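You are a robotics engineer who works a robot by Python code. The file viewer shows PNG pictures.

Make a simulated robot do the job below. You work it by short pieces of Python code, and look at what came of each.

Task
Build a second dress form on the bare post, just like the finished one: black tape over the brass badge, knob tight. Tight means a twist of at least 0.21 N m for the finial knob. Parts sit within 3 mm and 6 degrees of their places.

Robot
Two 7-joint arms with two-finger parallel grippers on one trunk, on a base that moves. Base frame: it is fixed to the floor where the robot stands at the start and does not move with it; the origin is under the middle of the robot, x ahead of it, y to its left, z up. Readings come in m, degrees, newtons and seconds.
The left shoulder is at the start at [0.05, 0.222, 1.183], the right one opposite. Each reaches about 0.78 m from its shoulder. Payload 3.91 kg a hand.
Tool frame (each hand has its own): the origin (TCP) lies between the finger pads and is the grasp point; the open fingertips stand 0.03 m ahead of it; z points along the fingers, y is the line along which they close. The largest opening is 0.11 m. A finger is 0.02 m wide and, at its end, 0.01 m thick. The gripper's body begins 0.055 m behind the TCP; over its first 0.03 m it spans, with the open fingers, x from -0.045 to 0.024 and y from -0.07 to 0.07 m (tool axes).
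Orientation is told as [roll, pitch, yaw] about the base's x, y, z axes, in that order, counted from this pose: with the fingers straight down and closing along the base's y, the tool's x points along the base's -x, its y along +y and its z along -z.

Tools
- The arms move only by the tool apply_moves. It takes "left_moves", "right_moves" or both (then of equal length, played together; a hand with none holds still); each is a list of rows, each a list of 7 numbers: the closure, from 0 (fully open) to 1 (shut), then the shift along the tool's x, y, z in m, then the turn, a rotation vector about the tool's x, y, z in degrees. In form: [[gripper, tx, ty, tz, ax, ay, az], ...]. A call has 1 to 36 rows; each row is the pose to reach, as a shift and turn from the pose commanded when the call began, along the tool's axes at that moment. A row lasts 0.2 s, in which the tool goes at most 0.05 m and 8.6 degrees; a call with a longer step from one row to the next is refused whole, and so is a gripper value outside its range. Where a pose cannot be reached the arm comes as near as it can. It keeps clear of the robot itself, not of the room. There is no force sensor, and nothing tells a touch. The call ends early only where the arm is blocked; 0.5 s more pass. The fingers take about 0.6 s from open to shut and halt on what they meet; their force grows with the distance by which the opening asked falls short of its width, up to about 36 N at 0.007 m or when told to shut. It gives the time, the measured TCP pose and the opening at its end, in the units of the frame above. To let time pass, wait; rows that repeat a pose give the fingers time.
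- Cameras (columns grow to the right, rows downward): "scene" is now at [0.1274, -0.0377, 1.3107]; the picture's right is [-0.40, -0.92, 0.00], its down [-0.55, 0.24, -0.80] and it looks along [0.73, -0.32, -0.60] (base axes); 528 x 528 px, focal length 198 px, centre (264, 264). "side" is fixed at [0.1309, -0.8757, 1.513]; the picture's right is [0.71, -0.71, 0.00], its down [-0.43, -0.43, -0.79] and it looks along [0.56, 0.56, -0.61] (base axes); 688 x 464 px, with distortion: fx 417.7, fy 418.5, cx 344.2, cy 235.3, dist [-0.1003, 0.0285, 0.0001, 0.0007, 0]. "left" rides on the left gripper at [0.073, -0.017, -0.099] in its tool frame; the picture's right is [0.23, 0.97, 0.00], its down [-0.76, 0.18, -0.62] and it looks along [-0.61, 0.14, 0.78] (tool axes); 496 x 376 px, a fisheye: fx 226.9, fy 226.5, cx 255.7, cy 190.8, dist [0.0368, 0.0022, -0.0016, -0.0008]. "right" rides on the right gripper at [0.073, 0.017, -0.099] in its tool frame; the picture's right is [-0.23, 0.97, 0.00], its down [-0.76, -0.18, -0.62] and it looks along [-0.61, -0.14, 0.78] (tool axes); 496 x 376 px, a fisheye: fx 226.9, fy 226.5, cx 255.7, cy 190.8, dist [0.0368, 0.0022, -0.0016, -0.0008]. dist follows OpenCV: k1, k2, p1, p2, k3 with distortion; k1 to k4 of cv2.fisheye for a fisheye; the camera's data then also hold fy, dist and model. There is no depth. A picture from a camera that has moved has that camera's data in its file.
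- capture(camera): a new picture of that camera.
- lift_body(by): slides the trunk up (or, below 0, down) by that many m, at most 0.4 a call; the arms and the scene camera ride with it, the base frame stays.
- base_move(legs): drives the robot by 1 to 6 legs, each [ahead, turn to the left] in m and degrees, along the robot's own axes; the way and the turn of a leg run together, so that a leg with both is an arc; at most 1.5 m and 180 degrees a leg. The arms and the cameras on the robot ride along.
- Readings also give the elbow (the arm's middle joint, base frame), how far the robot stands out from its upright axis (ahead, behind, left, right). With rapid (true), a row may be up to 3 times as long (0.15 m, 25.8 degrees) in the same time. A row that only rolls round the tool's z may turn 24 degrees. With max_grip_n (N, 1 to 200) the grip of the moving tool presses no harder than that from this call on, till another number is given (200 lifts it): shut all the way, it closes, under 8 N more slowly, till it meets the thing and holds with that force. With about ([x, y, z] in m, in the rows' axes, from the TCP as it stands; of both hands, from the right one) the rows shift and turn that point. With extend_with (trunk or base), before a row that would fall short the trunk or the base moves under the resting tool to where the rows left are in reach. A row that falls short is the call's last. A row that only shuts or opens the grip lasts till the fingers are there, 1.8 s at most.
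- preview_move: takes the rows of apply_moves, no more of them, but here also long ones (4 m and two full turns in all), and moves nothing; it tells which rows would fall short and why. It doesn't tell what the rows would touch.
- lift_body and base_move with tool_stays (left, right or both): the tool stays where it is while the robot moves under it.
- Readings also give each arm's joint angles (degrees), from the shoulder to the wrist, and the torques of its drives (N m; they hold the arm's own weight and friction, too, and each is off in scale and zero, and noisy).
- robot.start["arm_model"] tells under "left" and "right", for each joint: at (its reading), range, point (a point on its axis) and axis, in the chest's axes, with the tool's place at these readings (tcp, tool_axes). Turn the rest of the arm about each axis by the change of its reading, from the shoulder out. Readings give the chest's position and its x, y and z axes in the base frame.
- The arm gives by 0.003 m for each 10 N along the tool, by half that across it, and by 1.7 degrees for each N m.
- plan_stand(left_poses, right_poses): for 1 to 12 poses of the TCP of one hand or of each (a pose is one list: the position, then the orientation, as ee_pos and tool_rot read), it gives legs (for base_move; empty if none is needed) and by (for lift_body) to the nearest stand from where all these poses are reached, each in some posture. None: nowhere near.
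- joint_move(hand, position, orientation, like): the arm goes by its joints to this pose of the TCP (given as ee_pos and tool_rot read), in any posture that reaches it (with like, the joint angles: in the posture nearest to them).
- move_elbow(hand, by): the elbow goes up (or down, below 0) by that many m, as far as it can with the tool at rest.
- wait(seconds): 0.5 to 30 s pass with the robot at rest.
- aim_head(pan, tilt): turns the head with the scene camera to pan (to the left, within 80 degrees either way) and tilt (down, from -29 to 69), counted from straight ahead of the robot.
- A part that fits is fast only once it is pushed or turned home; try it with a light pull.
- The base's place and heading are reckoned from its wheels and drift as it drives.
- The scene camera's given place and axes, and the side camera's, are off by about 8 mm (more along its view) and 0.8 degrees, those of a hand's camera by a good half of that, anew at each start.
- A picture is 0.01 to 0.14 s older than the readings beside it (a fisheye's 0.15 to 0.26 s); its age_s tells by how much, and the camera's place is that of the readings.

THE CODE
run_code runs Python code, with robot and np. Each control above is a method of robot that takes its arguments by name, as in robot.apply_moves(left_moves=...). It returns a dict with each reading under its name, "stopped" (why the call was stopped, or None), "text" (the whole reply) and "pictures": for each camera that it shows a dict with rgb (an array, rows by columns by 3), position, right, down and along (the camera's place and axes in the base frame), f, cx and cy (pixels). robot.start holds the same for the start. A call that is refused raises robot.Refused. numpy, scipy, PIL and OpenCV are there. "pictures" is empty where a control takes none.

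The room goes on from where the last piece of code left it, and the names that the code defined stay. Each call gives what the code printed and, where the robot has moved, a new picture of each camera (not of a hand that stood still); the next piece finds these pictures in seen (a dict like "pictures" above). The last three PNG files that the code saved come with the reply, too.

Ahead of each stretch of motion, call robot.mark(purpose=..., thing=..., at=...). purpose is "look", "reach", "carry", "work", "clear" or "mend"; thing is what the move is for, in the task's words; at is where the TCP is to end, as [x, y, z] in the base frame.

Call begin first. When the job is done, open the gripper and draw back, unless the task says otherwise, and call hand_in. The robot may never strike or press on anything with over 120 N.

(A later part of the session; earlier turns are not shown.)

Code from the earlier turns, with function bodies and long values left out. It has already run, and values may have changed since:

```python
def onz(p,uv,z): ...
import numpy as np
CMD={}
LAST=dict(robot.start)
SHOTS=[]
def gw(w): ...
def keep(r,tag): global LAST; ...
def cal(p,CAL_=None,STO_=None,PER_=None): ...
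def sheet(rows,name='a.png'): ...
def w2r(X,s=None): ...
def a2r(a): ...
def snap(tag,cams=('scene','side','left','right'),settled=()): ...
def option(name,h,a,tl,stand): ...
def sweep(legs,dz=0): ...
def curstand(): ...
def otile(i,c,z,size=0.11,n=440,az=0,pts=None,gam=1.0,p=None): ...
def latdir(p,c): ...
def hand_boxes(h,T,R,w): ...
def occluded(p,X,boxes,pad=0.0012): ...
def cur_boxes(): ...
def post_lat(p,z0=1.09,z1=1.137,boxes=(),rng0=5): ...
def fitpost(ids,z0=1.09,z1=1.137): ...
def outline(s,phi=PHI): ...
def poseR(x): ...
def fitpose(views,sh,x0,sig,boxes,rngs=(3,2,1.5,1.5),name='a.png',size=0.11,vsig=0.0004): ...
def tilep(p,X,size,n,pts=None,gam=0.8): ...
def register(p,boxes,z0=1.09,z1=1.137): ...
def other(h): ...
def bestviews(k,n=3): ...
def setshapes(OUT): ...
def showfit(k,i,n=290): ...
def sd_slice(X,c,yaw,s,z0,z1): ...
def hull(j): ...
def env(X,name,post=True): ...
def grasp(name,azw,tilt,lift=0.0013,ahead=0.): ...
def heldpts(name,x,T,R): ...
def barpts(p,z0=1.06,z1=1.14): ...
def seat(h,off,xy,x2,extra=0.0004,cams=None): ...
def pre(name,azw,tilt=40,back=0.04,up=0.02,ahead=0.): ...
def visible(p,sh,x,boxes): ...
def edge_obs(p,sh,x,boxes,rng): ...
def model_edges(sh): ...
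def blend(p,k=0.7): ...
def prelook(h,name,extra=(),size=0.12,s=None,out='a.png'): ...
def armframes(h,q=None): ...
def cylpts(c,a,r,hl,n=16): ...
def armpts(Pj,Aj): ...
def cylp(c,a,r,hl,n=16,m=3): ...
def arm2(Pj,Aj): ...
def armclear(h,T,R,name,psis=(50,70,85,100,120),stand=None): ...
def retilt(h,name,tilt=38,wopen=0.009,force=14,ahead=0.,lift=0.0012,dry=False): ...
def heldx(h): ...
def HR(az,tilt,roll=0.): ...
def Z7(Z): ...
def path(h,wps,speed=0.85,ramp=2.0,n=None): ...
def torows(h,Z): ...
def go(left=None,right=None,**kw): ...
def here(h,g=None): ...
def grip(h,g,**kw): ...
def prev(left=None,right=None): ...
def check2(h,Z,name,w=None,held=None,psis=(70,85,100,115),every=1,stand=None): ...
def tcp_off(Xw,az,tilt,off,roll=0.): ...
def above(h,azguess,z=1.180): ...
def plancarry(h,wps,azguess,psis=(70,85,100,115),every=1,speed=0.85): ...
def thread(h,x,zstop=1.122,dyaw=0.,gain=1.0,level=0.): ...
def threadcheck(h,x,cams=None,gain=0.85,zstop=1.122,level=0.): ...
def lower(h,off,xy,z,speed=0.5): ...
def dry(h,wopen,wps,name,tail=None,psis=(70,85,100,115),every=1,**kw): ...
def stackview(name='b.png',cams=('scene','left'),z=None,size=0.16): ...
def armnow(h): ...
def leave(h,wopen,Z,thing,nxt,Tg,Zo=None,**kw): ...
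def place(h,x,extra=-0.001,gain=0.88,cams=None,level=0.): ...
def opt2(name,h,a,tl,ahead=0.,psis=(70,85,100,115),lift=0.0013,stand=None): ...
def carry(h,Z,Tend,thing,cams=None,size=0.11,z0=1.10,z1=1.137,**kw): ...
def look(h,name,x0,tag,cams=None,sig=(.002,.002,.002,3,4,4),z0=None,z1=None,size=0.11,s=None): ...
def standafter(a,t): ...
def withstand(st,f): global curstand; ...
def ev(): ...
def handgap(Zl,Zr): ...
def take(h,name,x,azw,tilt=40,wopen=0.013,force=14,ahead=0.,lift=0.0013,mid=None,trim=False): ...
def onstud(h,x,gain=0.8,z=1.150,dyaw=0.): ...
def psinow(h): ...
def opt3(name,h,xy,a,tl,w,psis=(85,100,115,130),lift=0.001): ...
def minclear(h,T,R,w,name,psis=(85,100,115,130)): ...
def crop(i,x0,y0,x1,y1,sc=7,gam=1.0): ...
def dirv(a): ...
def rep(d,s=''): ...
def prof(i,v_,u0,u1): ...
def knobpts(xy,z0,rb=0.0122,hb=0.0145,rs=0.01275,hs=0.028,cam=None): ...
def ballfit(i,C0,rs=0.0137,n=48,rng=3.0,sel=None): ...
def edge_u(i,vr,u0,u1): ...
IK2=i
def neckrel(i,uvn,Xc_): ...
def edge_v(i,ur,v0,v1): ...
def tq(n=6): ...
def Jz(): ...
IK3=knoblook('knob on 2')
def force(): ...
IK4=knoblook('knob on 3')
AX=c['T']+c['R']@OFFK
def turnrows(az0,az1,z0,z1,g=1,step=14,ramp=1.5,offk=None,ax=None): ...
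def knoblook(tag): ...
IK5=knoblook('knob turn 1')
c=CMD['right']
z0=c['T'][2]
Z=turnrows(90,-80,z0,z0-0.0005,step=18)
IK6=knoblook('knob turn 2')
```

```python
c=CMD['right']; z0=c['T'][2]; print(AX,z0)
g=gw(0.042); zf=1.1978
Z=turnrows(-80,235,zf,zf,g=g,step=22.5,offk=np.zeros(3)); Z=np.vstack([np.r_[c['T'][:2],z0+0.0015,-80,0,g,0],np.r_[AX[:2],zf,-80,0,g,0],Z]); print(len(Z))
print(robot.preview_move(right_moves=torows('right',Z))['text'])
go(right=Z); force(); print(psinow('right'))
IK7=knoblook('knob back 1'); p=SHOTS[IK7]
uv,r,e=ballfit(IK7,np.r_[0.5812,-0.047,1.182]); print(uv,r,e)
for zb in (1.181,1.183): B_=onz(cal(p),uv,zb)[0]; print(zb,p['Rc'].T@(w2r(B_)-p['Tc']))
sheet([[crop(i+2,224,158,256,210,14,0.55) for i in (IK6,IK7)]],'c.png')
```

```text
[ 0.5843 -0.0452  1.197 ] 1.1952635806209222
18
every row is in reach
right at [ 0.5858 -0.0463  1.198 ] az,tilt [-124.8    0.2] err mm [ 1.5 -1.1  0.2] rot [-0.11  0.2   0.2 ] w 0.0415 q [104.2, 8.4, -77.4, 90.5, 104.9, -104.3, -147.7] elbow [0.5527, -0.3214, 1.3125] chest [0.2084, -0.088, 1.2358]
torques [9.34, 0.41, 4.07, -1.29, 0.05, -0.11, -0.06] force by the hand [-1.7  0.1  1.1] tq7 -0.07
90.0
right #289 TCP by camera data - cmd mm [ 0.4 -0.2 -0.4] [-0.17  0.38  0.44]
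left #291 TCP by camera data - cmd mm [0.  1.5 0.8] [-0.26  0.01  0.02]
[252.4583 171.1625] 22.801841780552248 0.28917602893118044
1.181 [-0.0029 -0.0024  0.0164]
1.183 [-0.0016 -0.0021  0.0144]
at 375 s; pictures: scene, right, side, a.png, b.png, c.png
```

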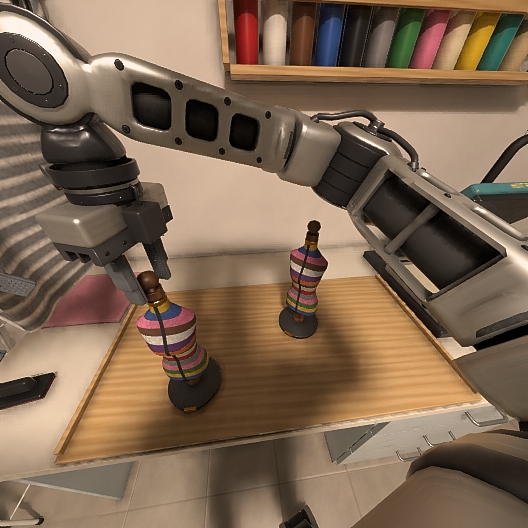

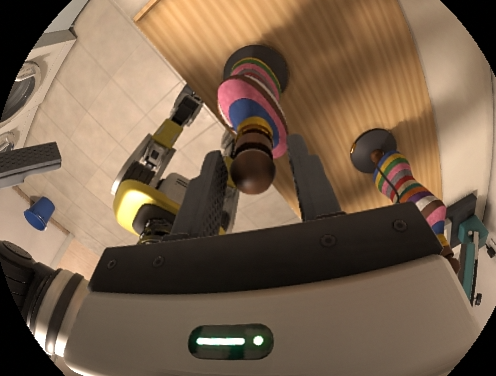

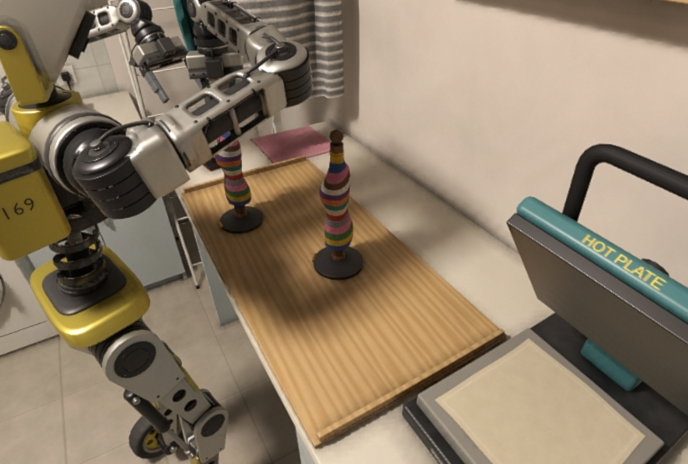

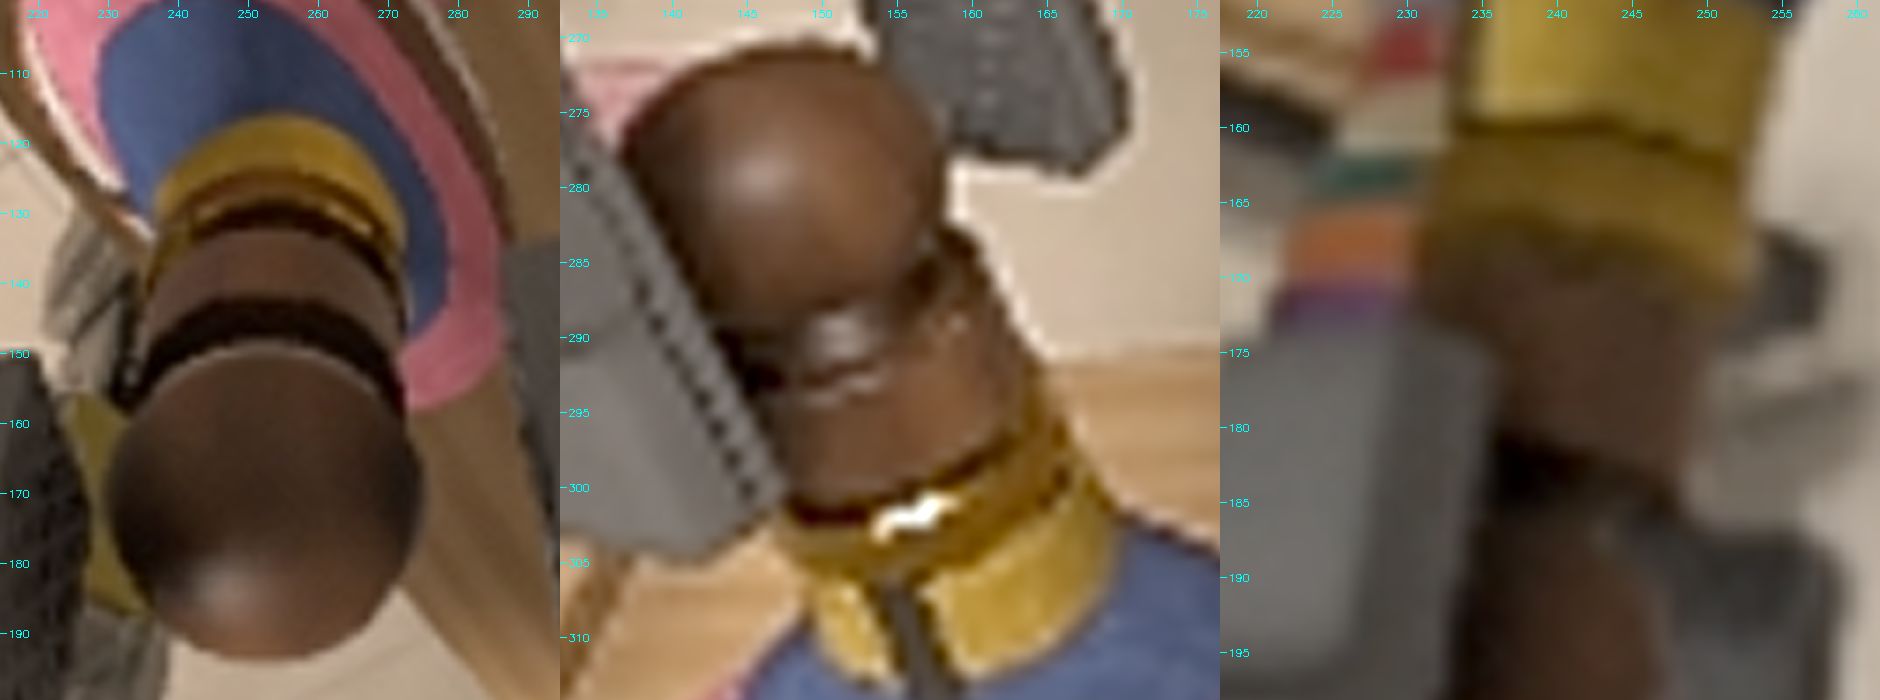

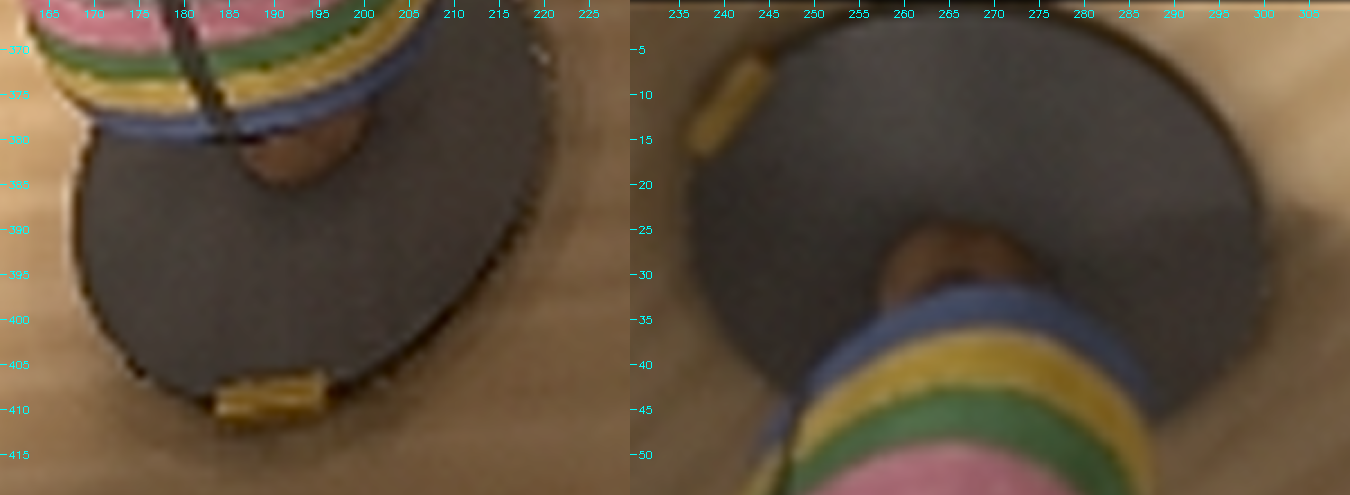

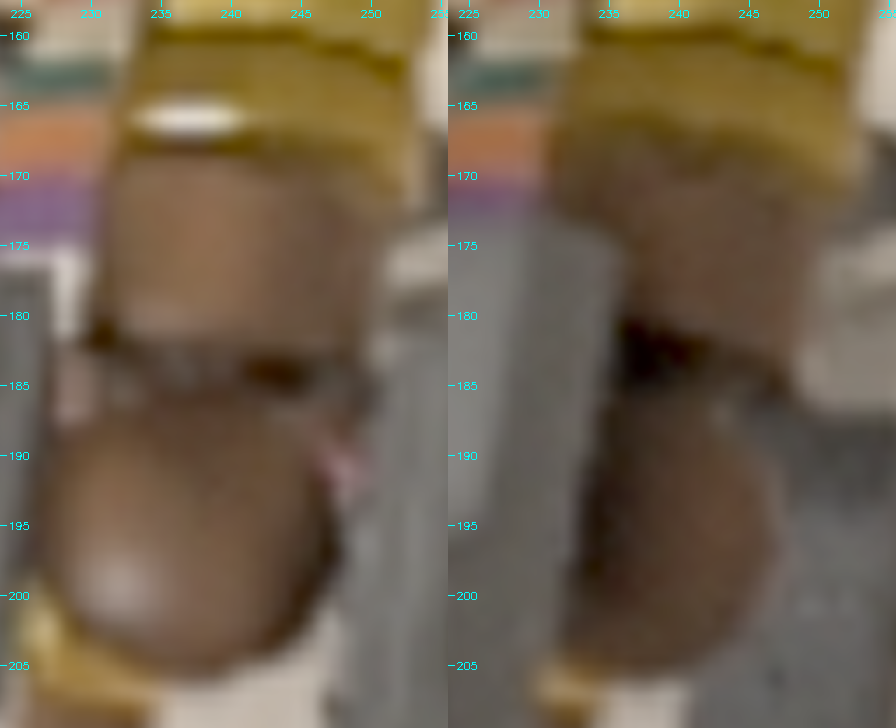

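```python
def stroke(az0,az1,dz,force_n,step=20,center=None):
    c=CMD['right']; z0=c['T'][2]; P=np.r_[AX[:2],z0]; P0=P if center is None else np.r_[center[:2],z0]
    Z=turnrows(az0,az1,z0,z0-dz,step=step,offk=np.zeros(3)); w=np.clip(1-np.abs(Z[:,3]-az0)/120,0,1); Z[:,:2]+=np.outer(w,(P0-P)[:2])
    pre_=[np.r_[P0,az0,0,c['g'],0]] if np.linalg.norm(P0-c['T'])>1e-4 else []
    Z=np.vstack(pre_+[np.r_[P0,az0,0,1,0],Z]); print(len(Z)); go(right=Z,max_grip_n=force_n); force(); print(psinow('right'))
AX=np.array([0.5829,-0.0452,1.197])
stroke(235,-80,0.0012,10,center=np.array([0.5819,-0.0452]))
IK8=knoblook('knob turn 3')
sheet([[crop(i+2,224,158,256,210,14,0.55) for i in (IK5,IK6,IK8)]],'c.png')
```

```text
20
right at [ 0.582  -0.0459  1.1967] az,tilt [-80.4   0. ] err mm [-0.9 -0.7  0.1] rot [-0.05  0.3  -0.4 ] w 0.0268 q [140.2, 3.0, -120.2, 91.2, 143.4, -72.4, 147.5] elbow [0.4661, -0.2987, 1.4574] chest [0.2079, -0.0891, 1.2363]
torques [7.66, 2.28, 1.55, -3.7, -0.04, 0.01, 0.03] force by the hand [ 2.1 -0.8 -2.5] tq7 0.02
140.0
right #292 TCP by camera data - cmd mm [ 1.6 -1.5 -0.6] [ 0.02  0.35 -0.38]
left #294 TCP by camera data - cmd mm [-0.5  1.7  0.9] [-0.28 -0.01  0.02]
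at 381 s; pictures: scene, right, side, a.png, b.png, c.png
```

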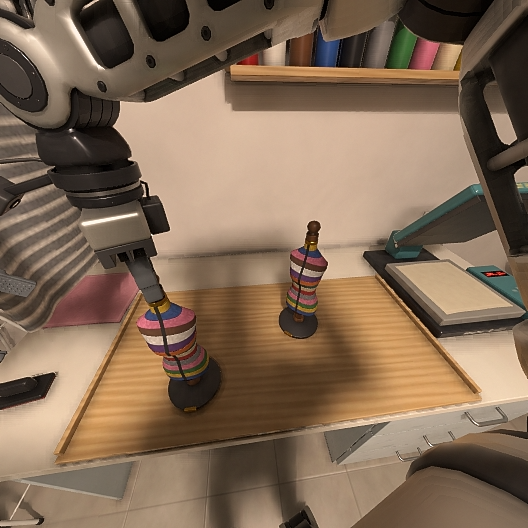

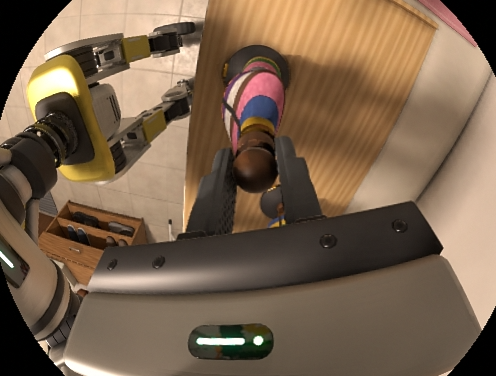

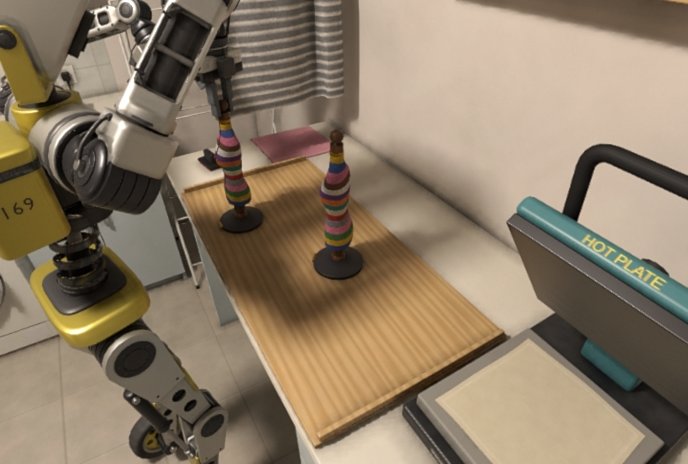

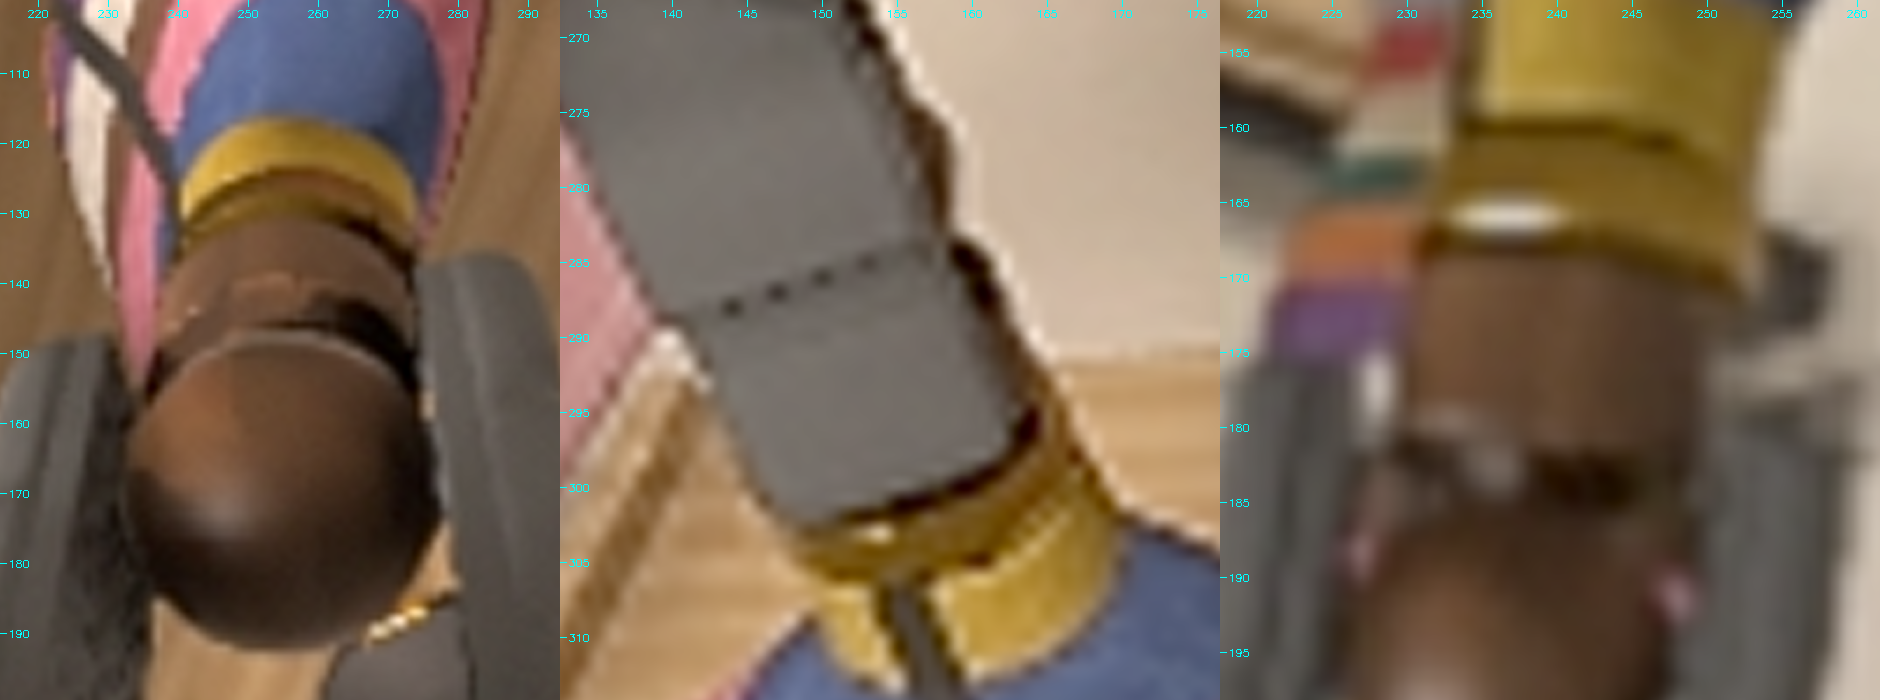

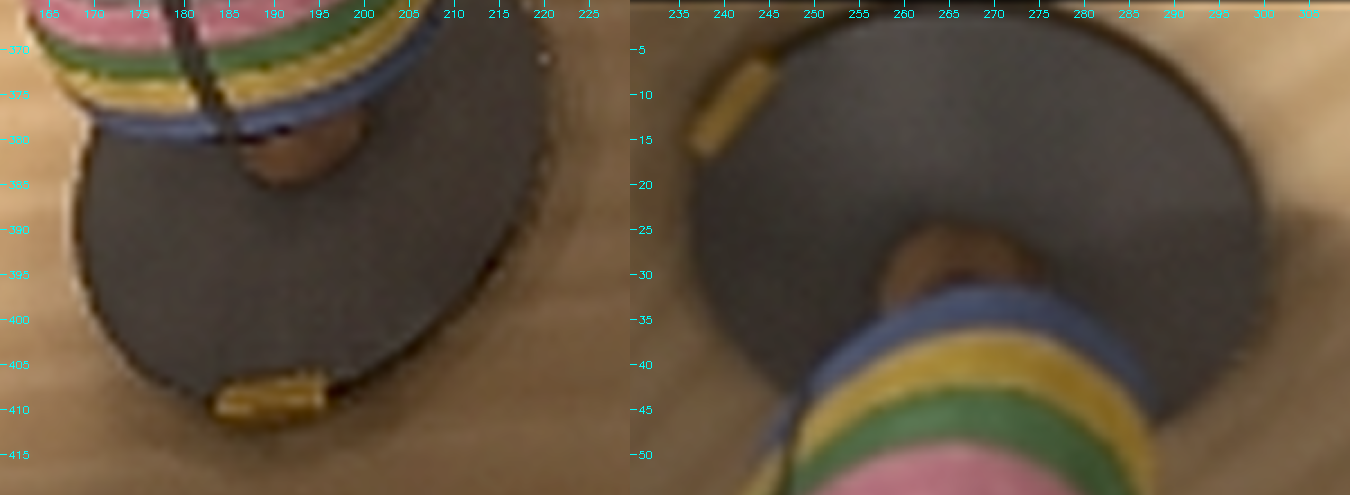

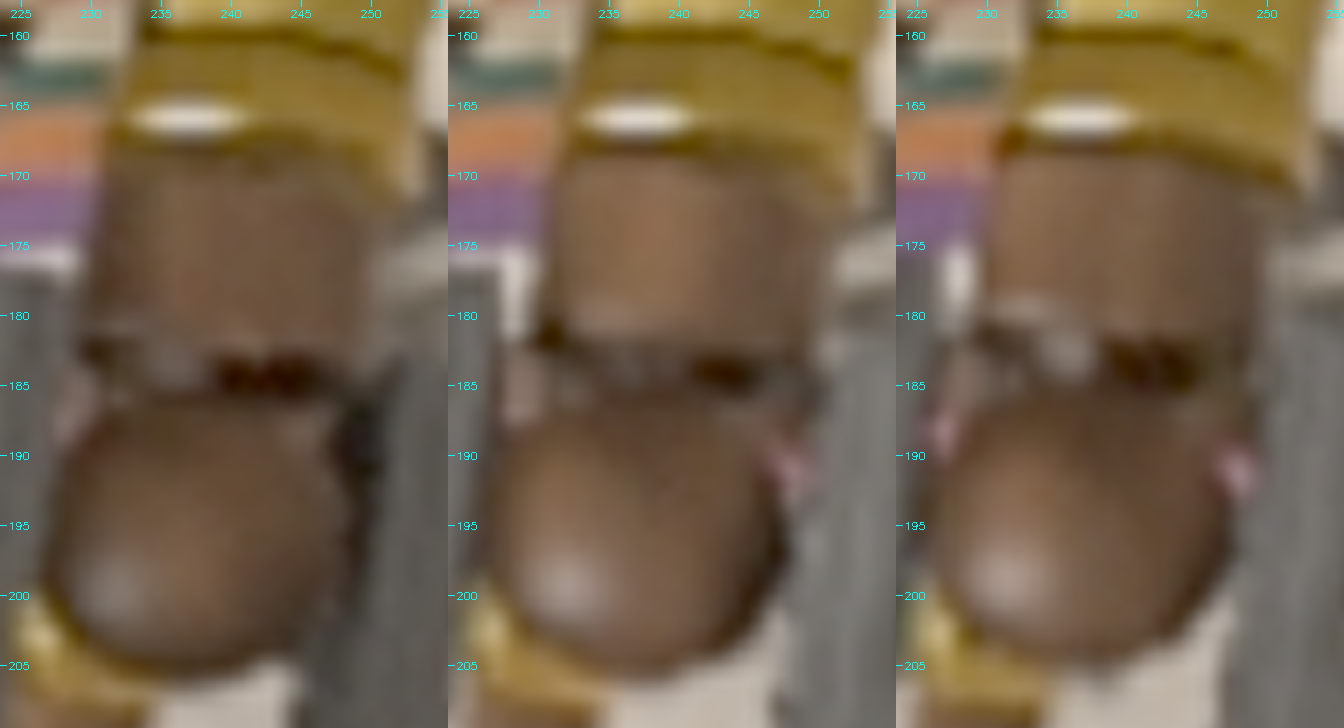

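```python
def badge(i=None):
    im=(SHOTS[i]['rgb'] if i is not None else robot.capture(camera='left')['pictures']['left']['rgb']).astype(float)
    sub=im[0:32,228:275]; s=sub.sum(2)+1; y=(sub[...,1]-sub[...,2])/s; w=np.clip(y-0.19,0,None); vv,uu=np.mgrid[0:32,228:275]; return np.array([(uu*w).sum(),(vv*w).sum()])/w.sum(),w.sum()
print([badge(i+2) for i in (IK4,IK5,IK6,IK7,IK8)])
def balltop(i):
    return edge_v(i,(238,240),202,210)
print([round(balltop(i+2),2) for i in (IK5,IK6,IK8)])
def back(az0,az1,zf,center):
    c=CMD['right']; g=gw(0.040); Z=turnrows(az0,az1,zf,zf,g=g,step=22.5,offk=np.zeros(3)); t=np.linspace(0,1,len(Z)); Z[:,:2]+=np.outer(t,center[:2]-AX[:2])
    return np.vstack([np.r_[c['T'],az0,0,g,0],Z])
c=CMD['right']; CEN=np.array([0.5819,-0.0452]); zf=c['T'][2]
Zb=back(-80,235,zf,CEN); Z1=turnrows(235,130,zf,zf-0.0003,step=20,offk=np.zeros(3)); w=np.clip(1-np.abs(Z1[:,3]-235)/120,0,1); Z1[:,:2]+=np.outer(w,CEN-AX[:2])
Z=np.vstack([Zb,np.r_[CEN,zf,235,0,1,0],Z1]); print(len(Z))
go(right=Z,max_grip_n=8); force(); print(badge())
```

```text
[(array([240.8542,   9.8705]), np.float64(2.3098792683355502)), (array([241.6205,   9.082 ]), np.float64(3.1195031184644795)), (array([241.16  ,  10.3578]), np.float64(2.247221006923741)), (array([240.6896,  10.3802]), np.float64(2.12205283264875)), (array([241.8839,   9.0719]), np.float64(2.7004266618688963))]
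[np.float64(206.53), np.float64(206.46), np.float64(206.06)]
25
right at [ 0.5818 -0.045   1.1956] az,tilt [129.9   0.3] err mm [-1.   0.2 -0.7] rot [ 0.23  0.19 -0.1 ] w 0.0269 q [116.4, 9.8, -91.7, 91.3, 116.3, -92.0, -46.2] elbow [0.5316, -0.3297, 1.367] chest [0.2099, -0.0882, 1.234]
torques [9.5, 1.52, 3.13, -2.87, -0.24, -0.46, 0.03] force by the hand [ 0.6 -2.1  0.5] tq7 0.02
(array([241.0114,  10.1125]), np.float64(2.466501014186627))
at 387 s; pictures: scene, right, side
```

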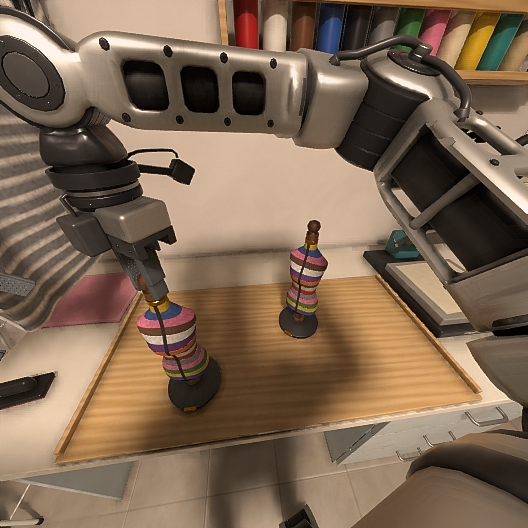

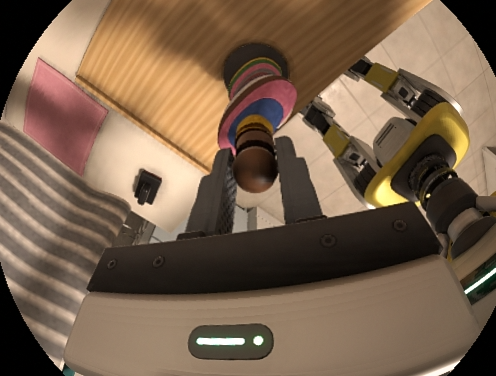

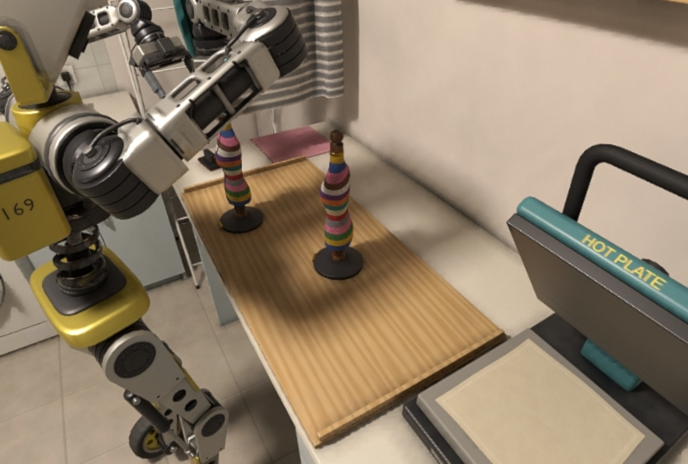

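```python
def part(az1,dz,step=20):
    c=CMD['right']; go(right=turnrows(c['az'],az1,c['T'][2],c['T'][2]-dz,step=step,offk=np.zeros(3))); force(); b=badge()[0]; print(b)
    return LAST['right_joint torques'][6],np.linalg.norm(b-[241.2,9.8])
t7,db=part(25,0.0003)
if t7<0.085 and db<2: t7,db=part(-80,0.0003)
IK9=knoblook('knob turn 4')
sheet([[crop(i+2,224,158,256,210,14,0.55) for i in (IK6,IK8,IK9)]],'c.png')
```

```text
right at [ 0.5834 -0.0451  1.196 ] az,tilt [25.1  0.1] err mm [0.5 0.1 0. ] rot [ 0.13 -0.05  0.1 ] w 0.0269 q [128.7, 7.9, -106.4, 91.6, 128.4, -81.0, 52.1] elbow [0.5031, -0.323, 1.4157] chest [0.2084, -0.0887, 1.2364]
torques [9.15, 2.78, 2.58, -2.63, 0.02, -0.64, 0.04] force by the hand [-0.4 -3.6  0.5] tq7 0.03
[240.3724  10.0933]
right at [ 0.5831 -0.0461  1.1959] az,tilt [-79.9  -0.3] err mm [ 0.2 -0.9  0.2] rot [0.24 0.35 0.1 ] w 0.0269 q [140.2, 3.1, -120.2, 91.4, 143.4, -72.2, 147.1] elbow [0.4649, -0.3005, 1.4593] chest [0.2091, -0.0882, 1.2341]
torques [8.26, 2.45, 2.27, -4.31, 0.06, -0.1, 0.05] force by the hand [ 1.3 -0.9  0.1] tq7 0.04
[241.153    9.8538]
right #295 TCP by camera data - cmd mm [ 0.8 -0.5 -0.4] [0.18 0.32 0.06]
left #297 TCP by camera data - cmd mm [0.  1.6 0.8] [-0.27  0.01  0.02]
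at 391 s; pictures: scene, right, side, a.png, b.png, c.png
```

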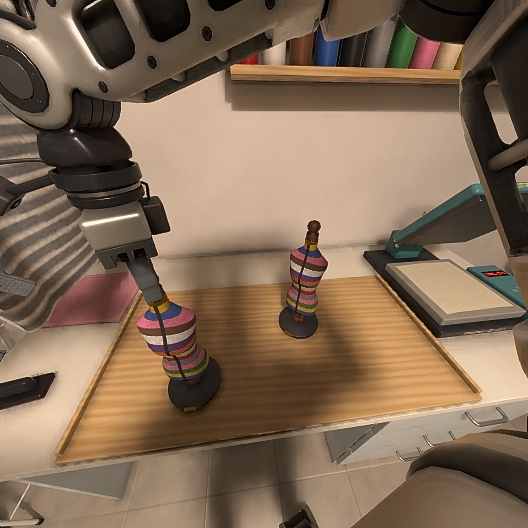

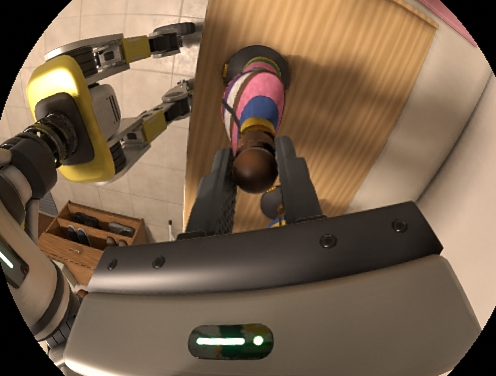

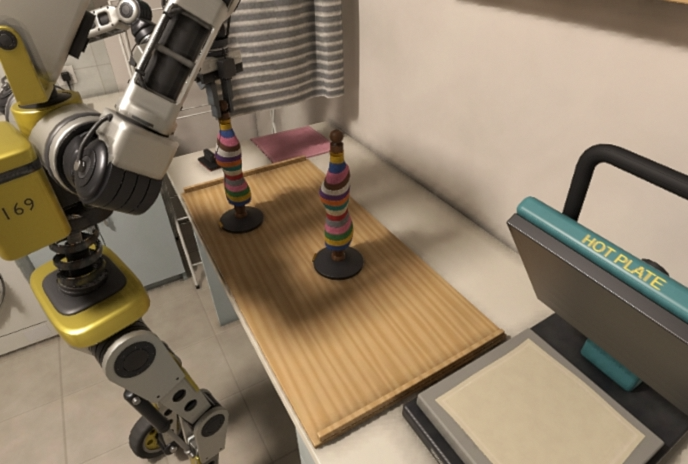

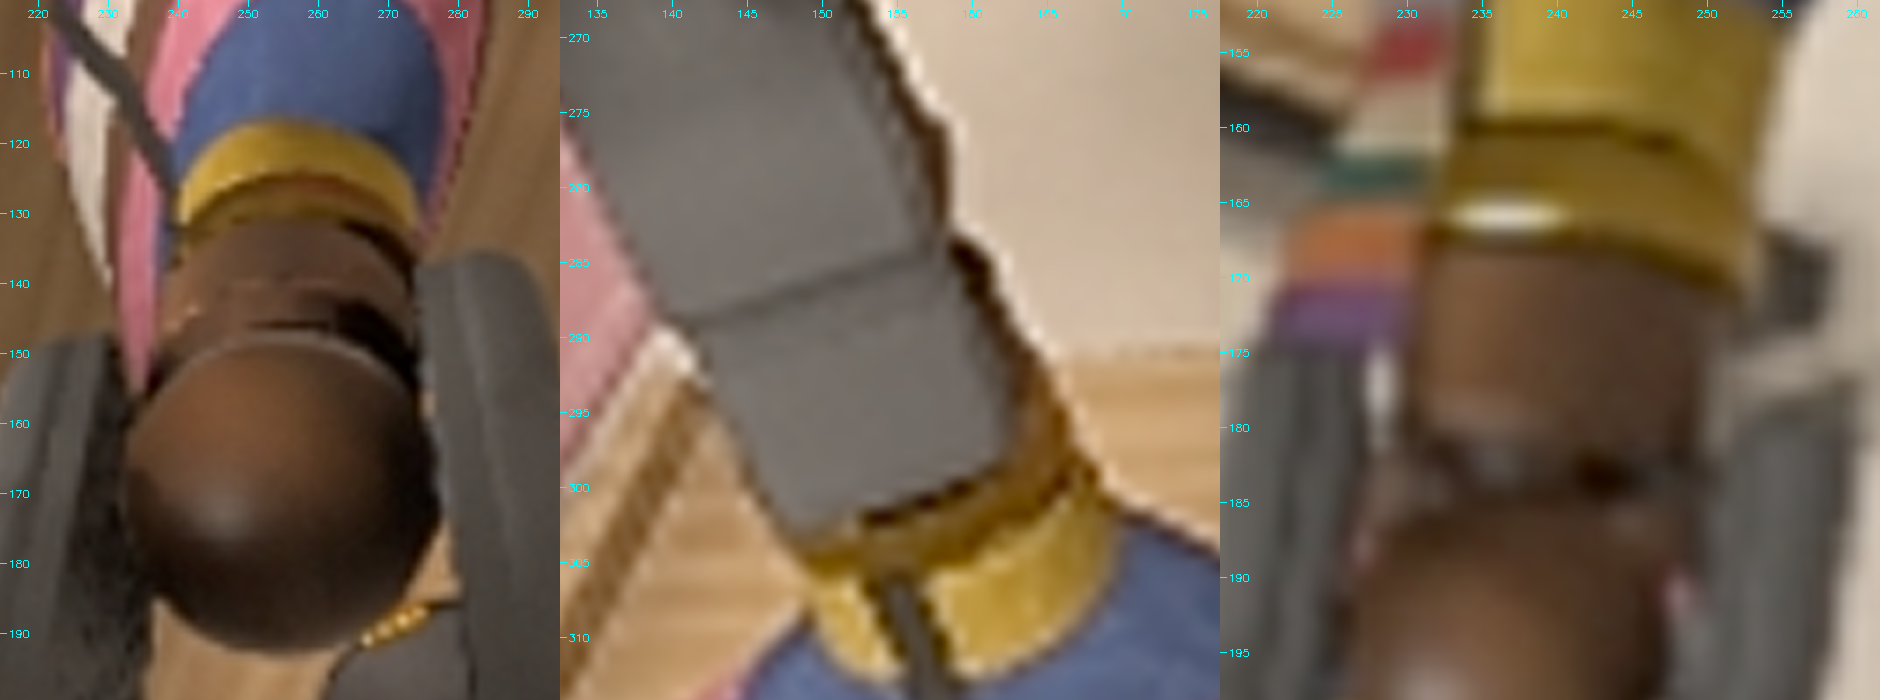

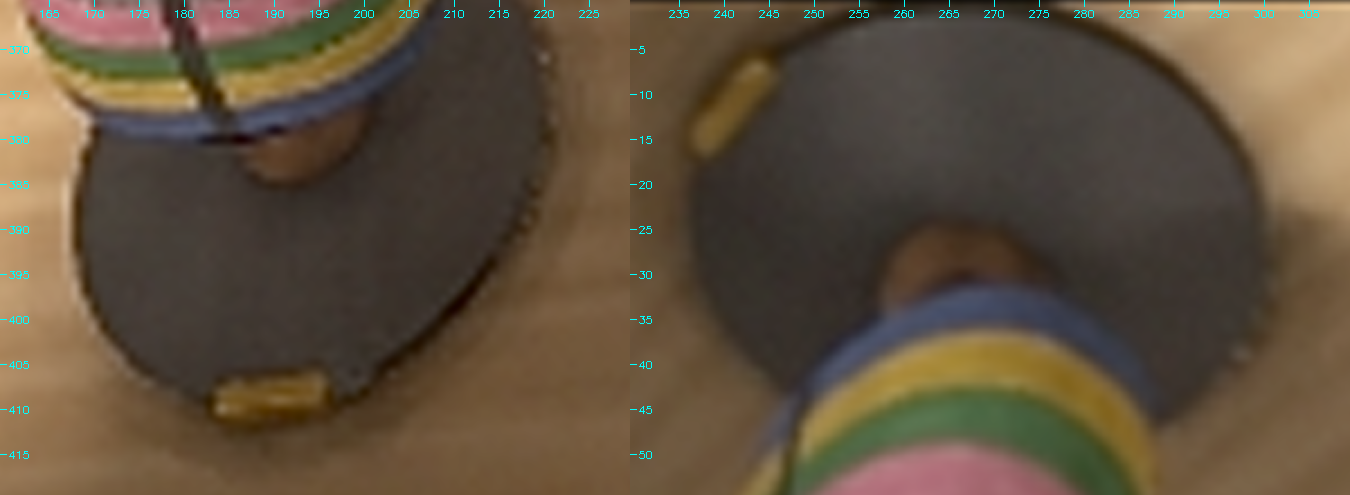

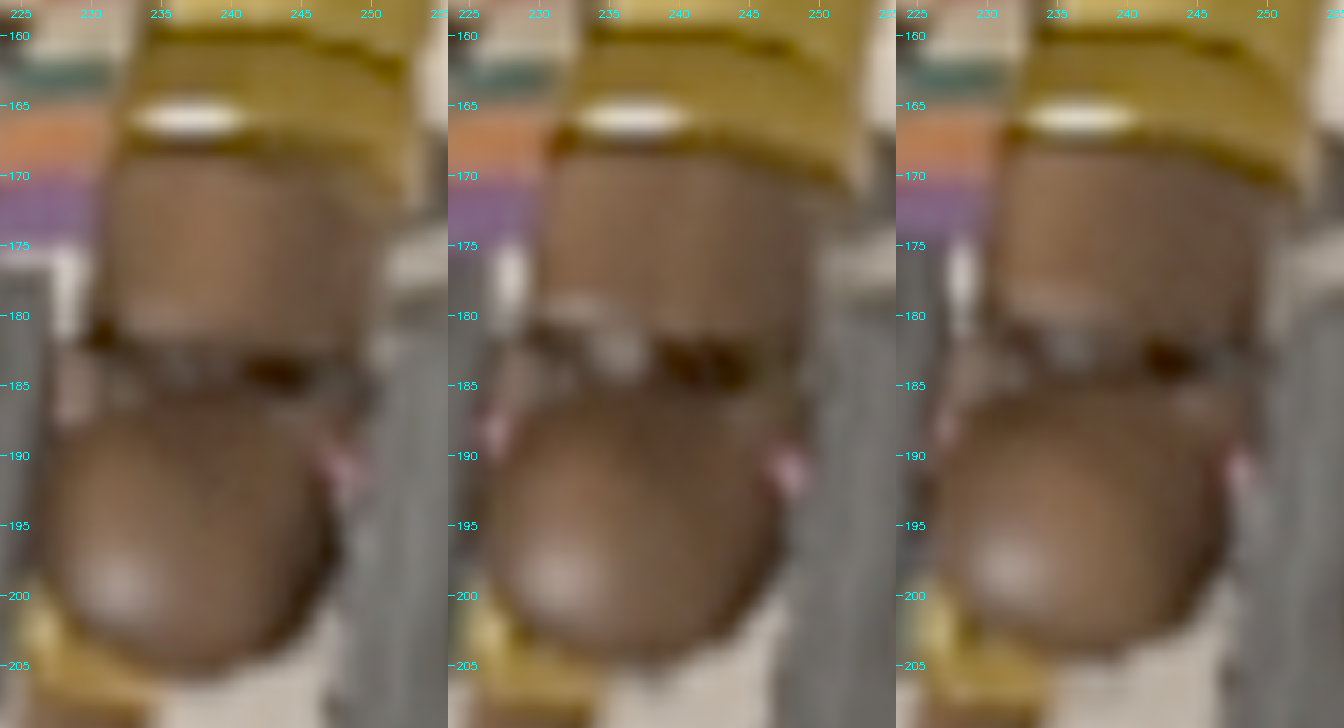

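```python
c=CMD['right']; zf=c['T'][2]
Zb=back(-80,235,zf,CEN); Z1=turnrows(235,130,zf,zf-0.0003,step=20,offk=np.zeros(3)); w=np.clip(1-np.abs(Z1[:,3]-235)/120,0,1); Z1[:,:2]+=np.outer(w,CEN-AX[:2])
Z=np.vstack([Zb,np.r_[CEN,zf,235,0,1,0],Z1])
go(right=Z,max_grip_n=8); force(); b=badge()[0]; print(b); t7=LAST['right_joint torques'][6]; db=np.linalg.norm(b-[241.2,9.8])
if t7<0.085 and db<2: t7,db=part(25,0.0003)
if t7<0.085 and db<2: t7,db=part(-80,0.0003)
IK10=knoblook('knob turn 5')
sheet([[crop(i+2,224,158,256,210,14,0.55) for i in (IK8,IK9,IK10)]],'c.png')
```

```text
right at [ 0.5832 -0.0461  1.1959] az,tilt [129.9   0.3] err mm [ 0.4 -0.9  0.5] rot [ 0.23  0.19 -0.1 ] w 0.0269 q [112.8, 9.8, -87.9, 91.5, 112.9, -94.9, -44.7] elbow [0.5404, -0.3305, 1.3523] chest [0.2083, -0.0883, 1.2361]
torques [9.54, 1.17, 3.68, -2.26, 0.07, -0.36, 0.05] force by the hand [-1.1 -1.4  1.1] tq7 0.04
[241.4752   9.4937]
right at [ 0.5828 -0.0466  1.1952] az,tilt [25. -0.] err mm [-0.1 -1.4  0.1] rot [ 0.18  0.08 -0.  ] w 0.0269 q [123.9, 9.1, -100.8, 91.5, 123.6, -85.0, 54.9] elbow [0.516, -0.3248, 1.3987] chest [0.2083, -0.0885, 1.2347]
torques [9.2, 2.33, 3.12, -2.16, 0.17, -0.59, 0.03] force by the hand [-1.5 -3.   0.6] tq7 0.02
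[241.9035   9.0447]
right at [ 0.5825 -0.047   1.1948] az,tilt [-80.1  -0.1] err mm [-0.4 -1.8  0. ] rot [ 0.08  0.12 -0.1 ] w 0.0269 q [139.1, 3.6, -118.9, 91.5, 141.6, -72.7, 148.3] elbow [0.4661, -0.3013, 1.4525] chest [0.2082, -0.0869, 1.2351]
torques [7.86, 2.41, 2.43, -4.37, 0.01, -0.16, -0.13] force by the hand [ 1.3 -1.  -0.1] tq7 -0.14
[241.1482   9.274 ]
right #298 TCP by camera data - cmd mm [ 0.8 -0.7 -2.2] [0.14 0.14 0.06]
left #300 TCP by camera data - cmd mm [-0.   1.5  0.8] [-0.27  0.01  0.02]
at 401 s; pictures: scene, side, a.png, b.png, c.png
```

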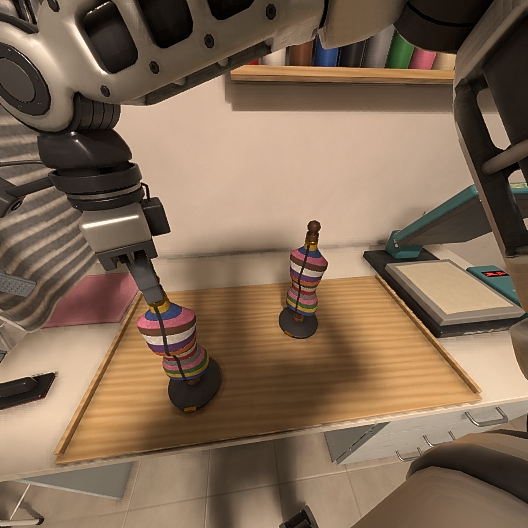

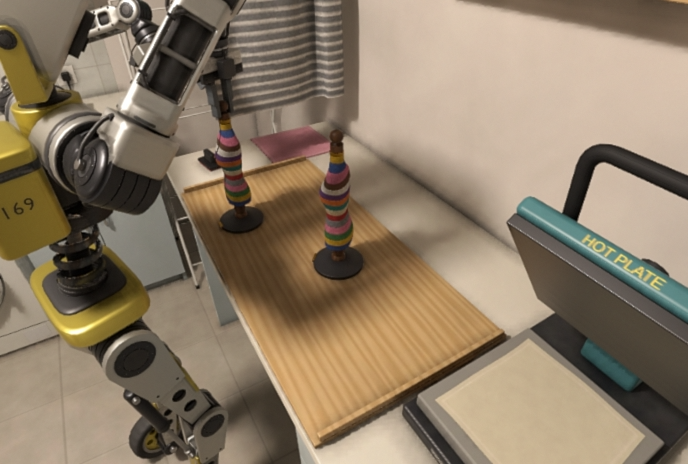

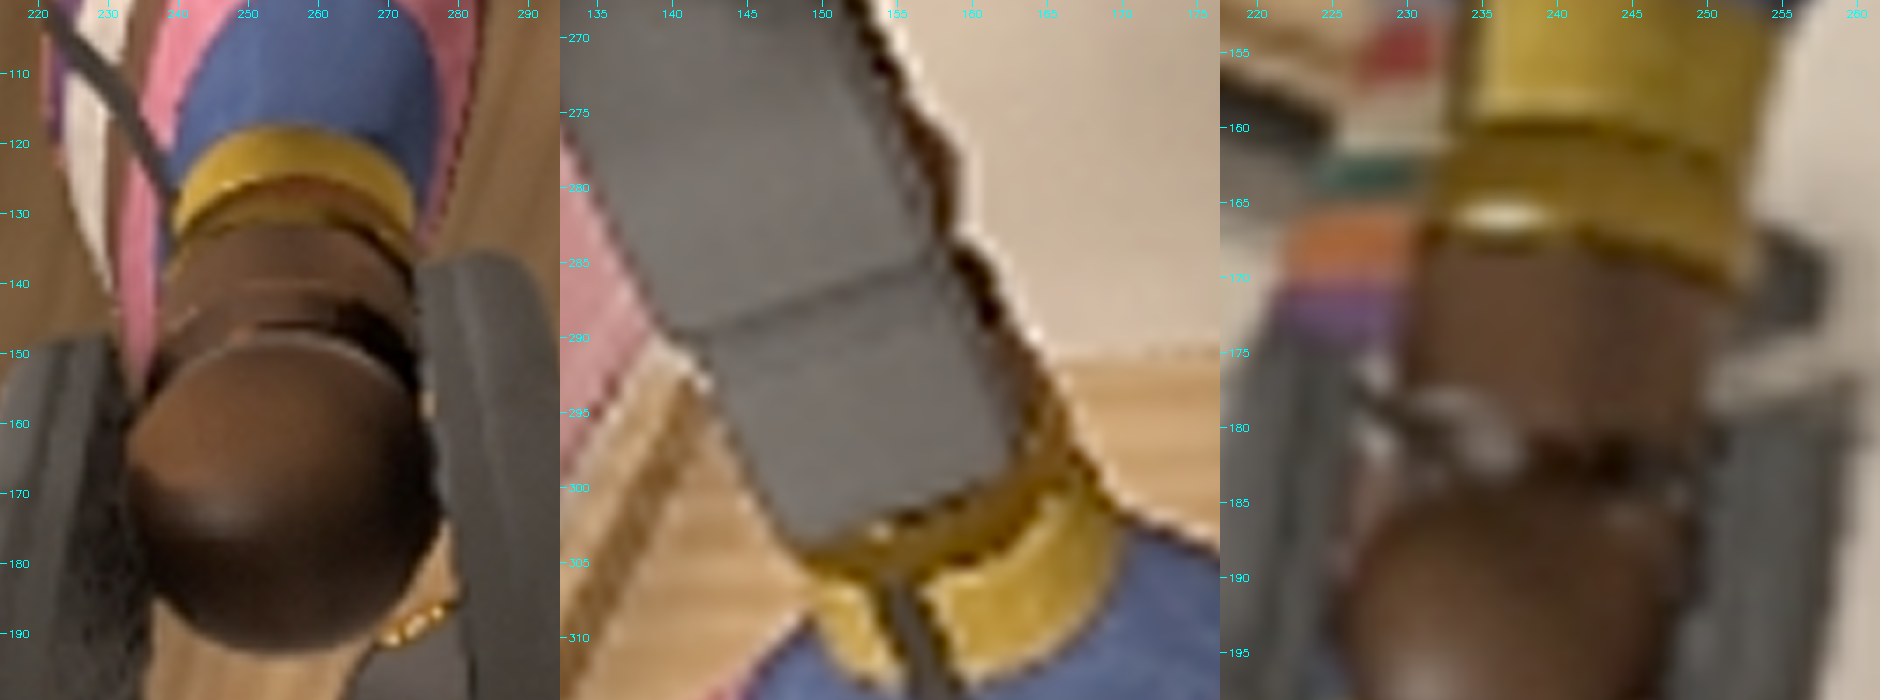

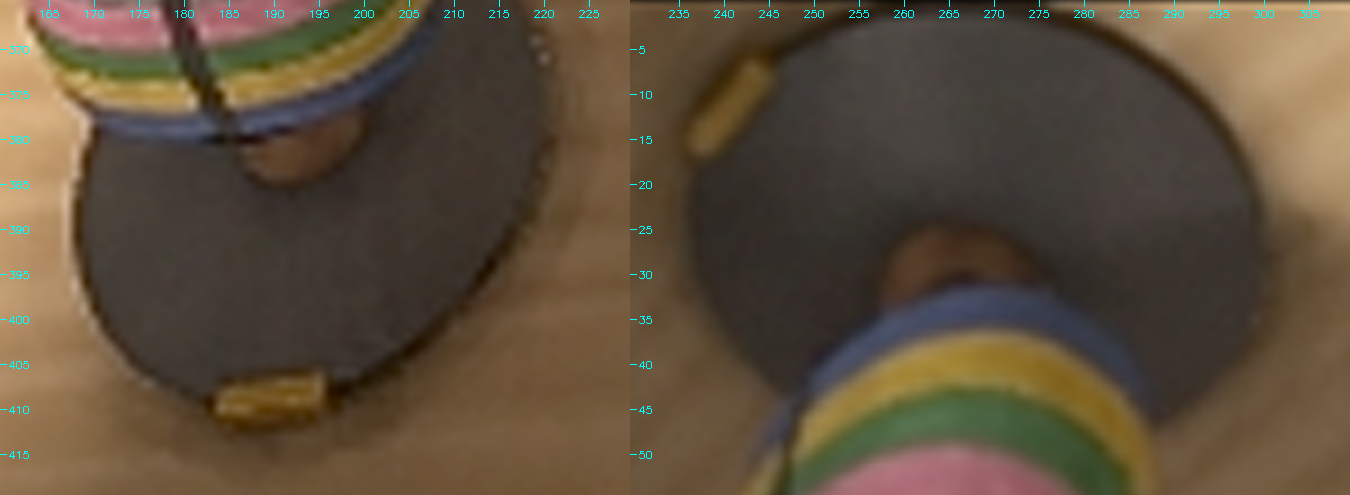

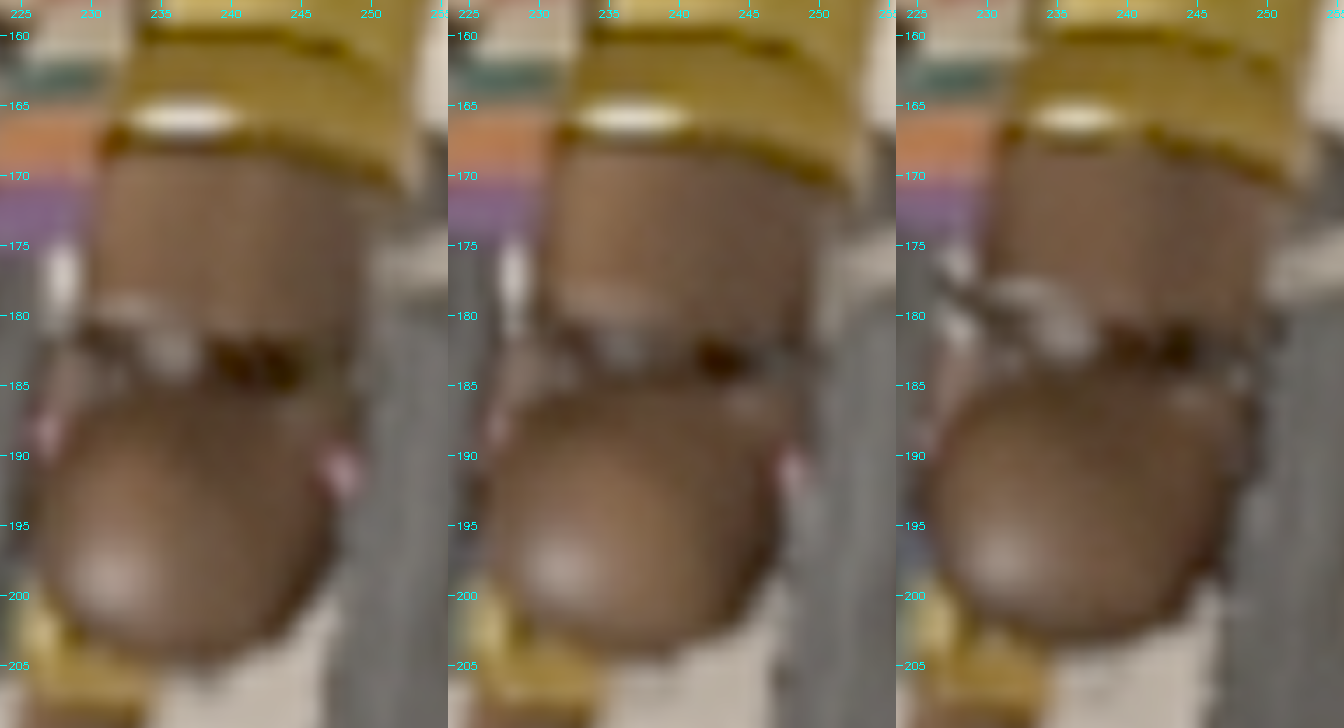

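```python
r=robot.wait(seconds=0.5); keep(r,''); print(LAST['right_joint torques'],LAST['right_joint angles'],LAST['right_gripper_width'],LAST['t'])
s=snap('knob rest',('right','scene','left'),settled=('left','right')); i=s['right']['id']; IK11=i
sheet([[crop(j+2,224,158,256,210,14,0.55) for j in (IK9,IK10,IK11)]],'c.png')
sheet([[crop(j,228,112,284,160,9,0.6) for j in (IK8,IK9,IK11)]],'a.png')
```

```text
[7.99, 2.83, 2.28, -3.86, 0.09, -0.06, -0.04] [139.1, 3.6, -118.9, 91.6, 141.6, -72.7, 148.4] 0.0269 401.7
right #301 TCP by camera data - cmd mm [ 0.8 -0.7 -2.2] [ 0.14  0.14 -0.  ]
left #303 TCP by camera data - cmd mm [0.  1.6 0.9] [-0.28  0.01  0.03]
at 402 s; pictures: scene, side, c.png, a.png
```

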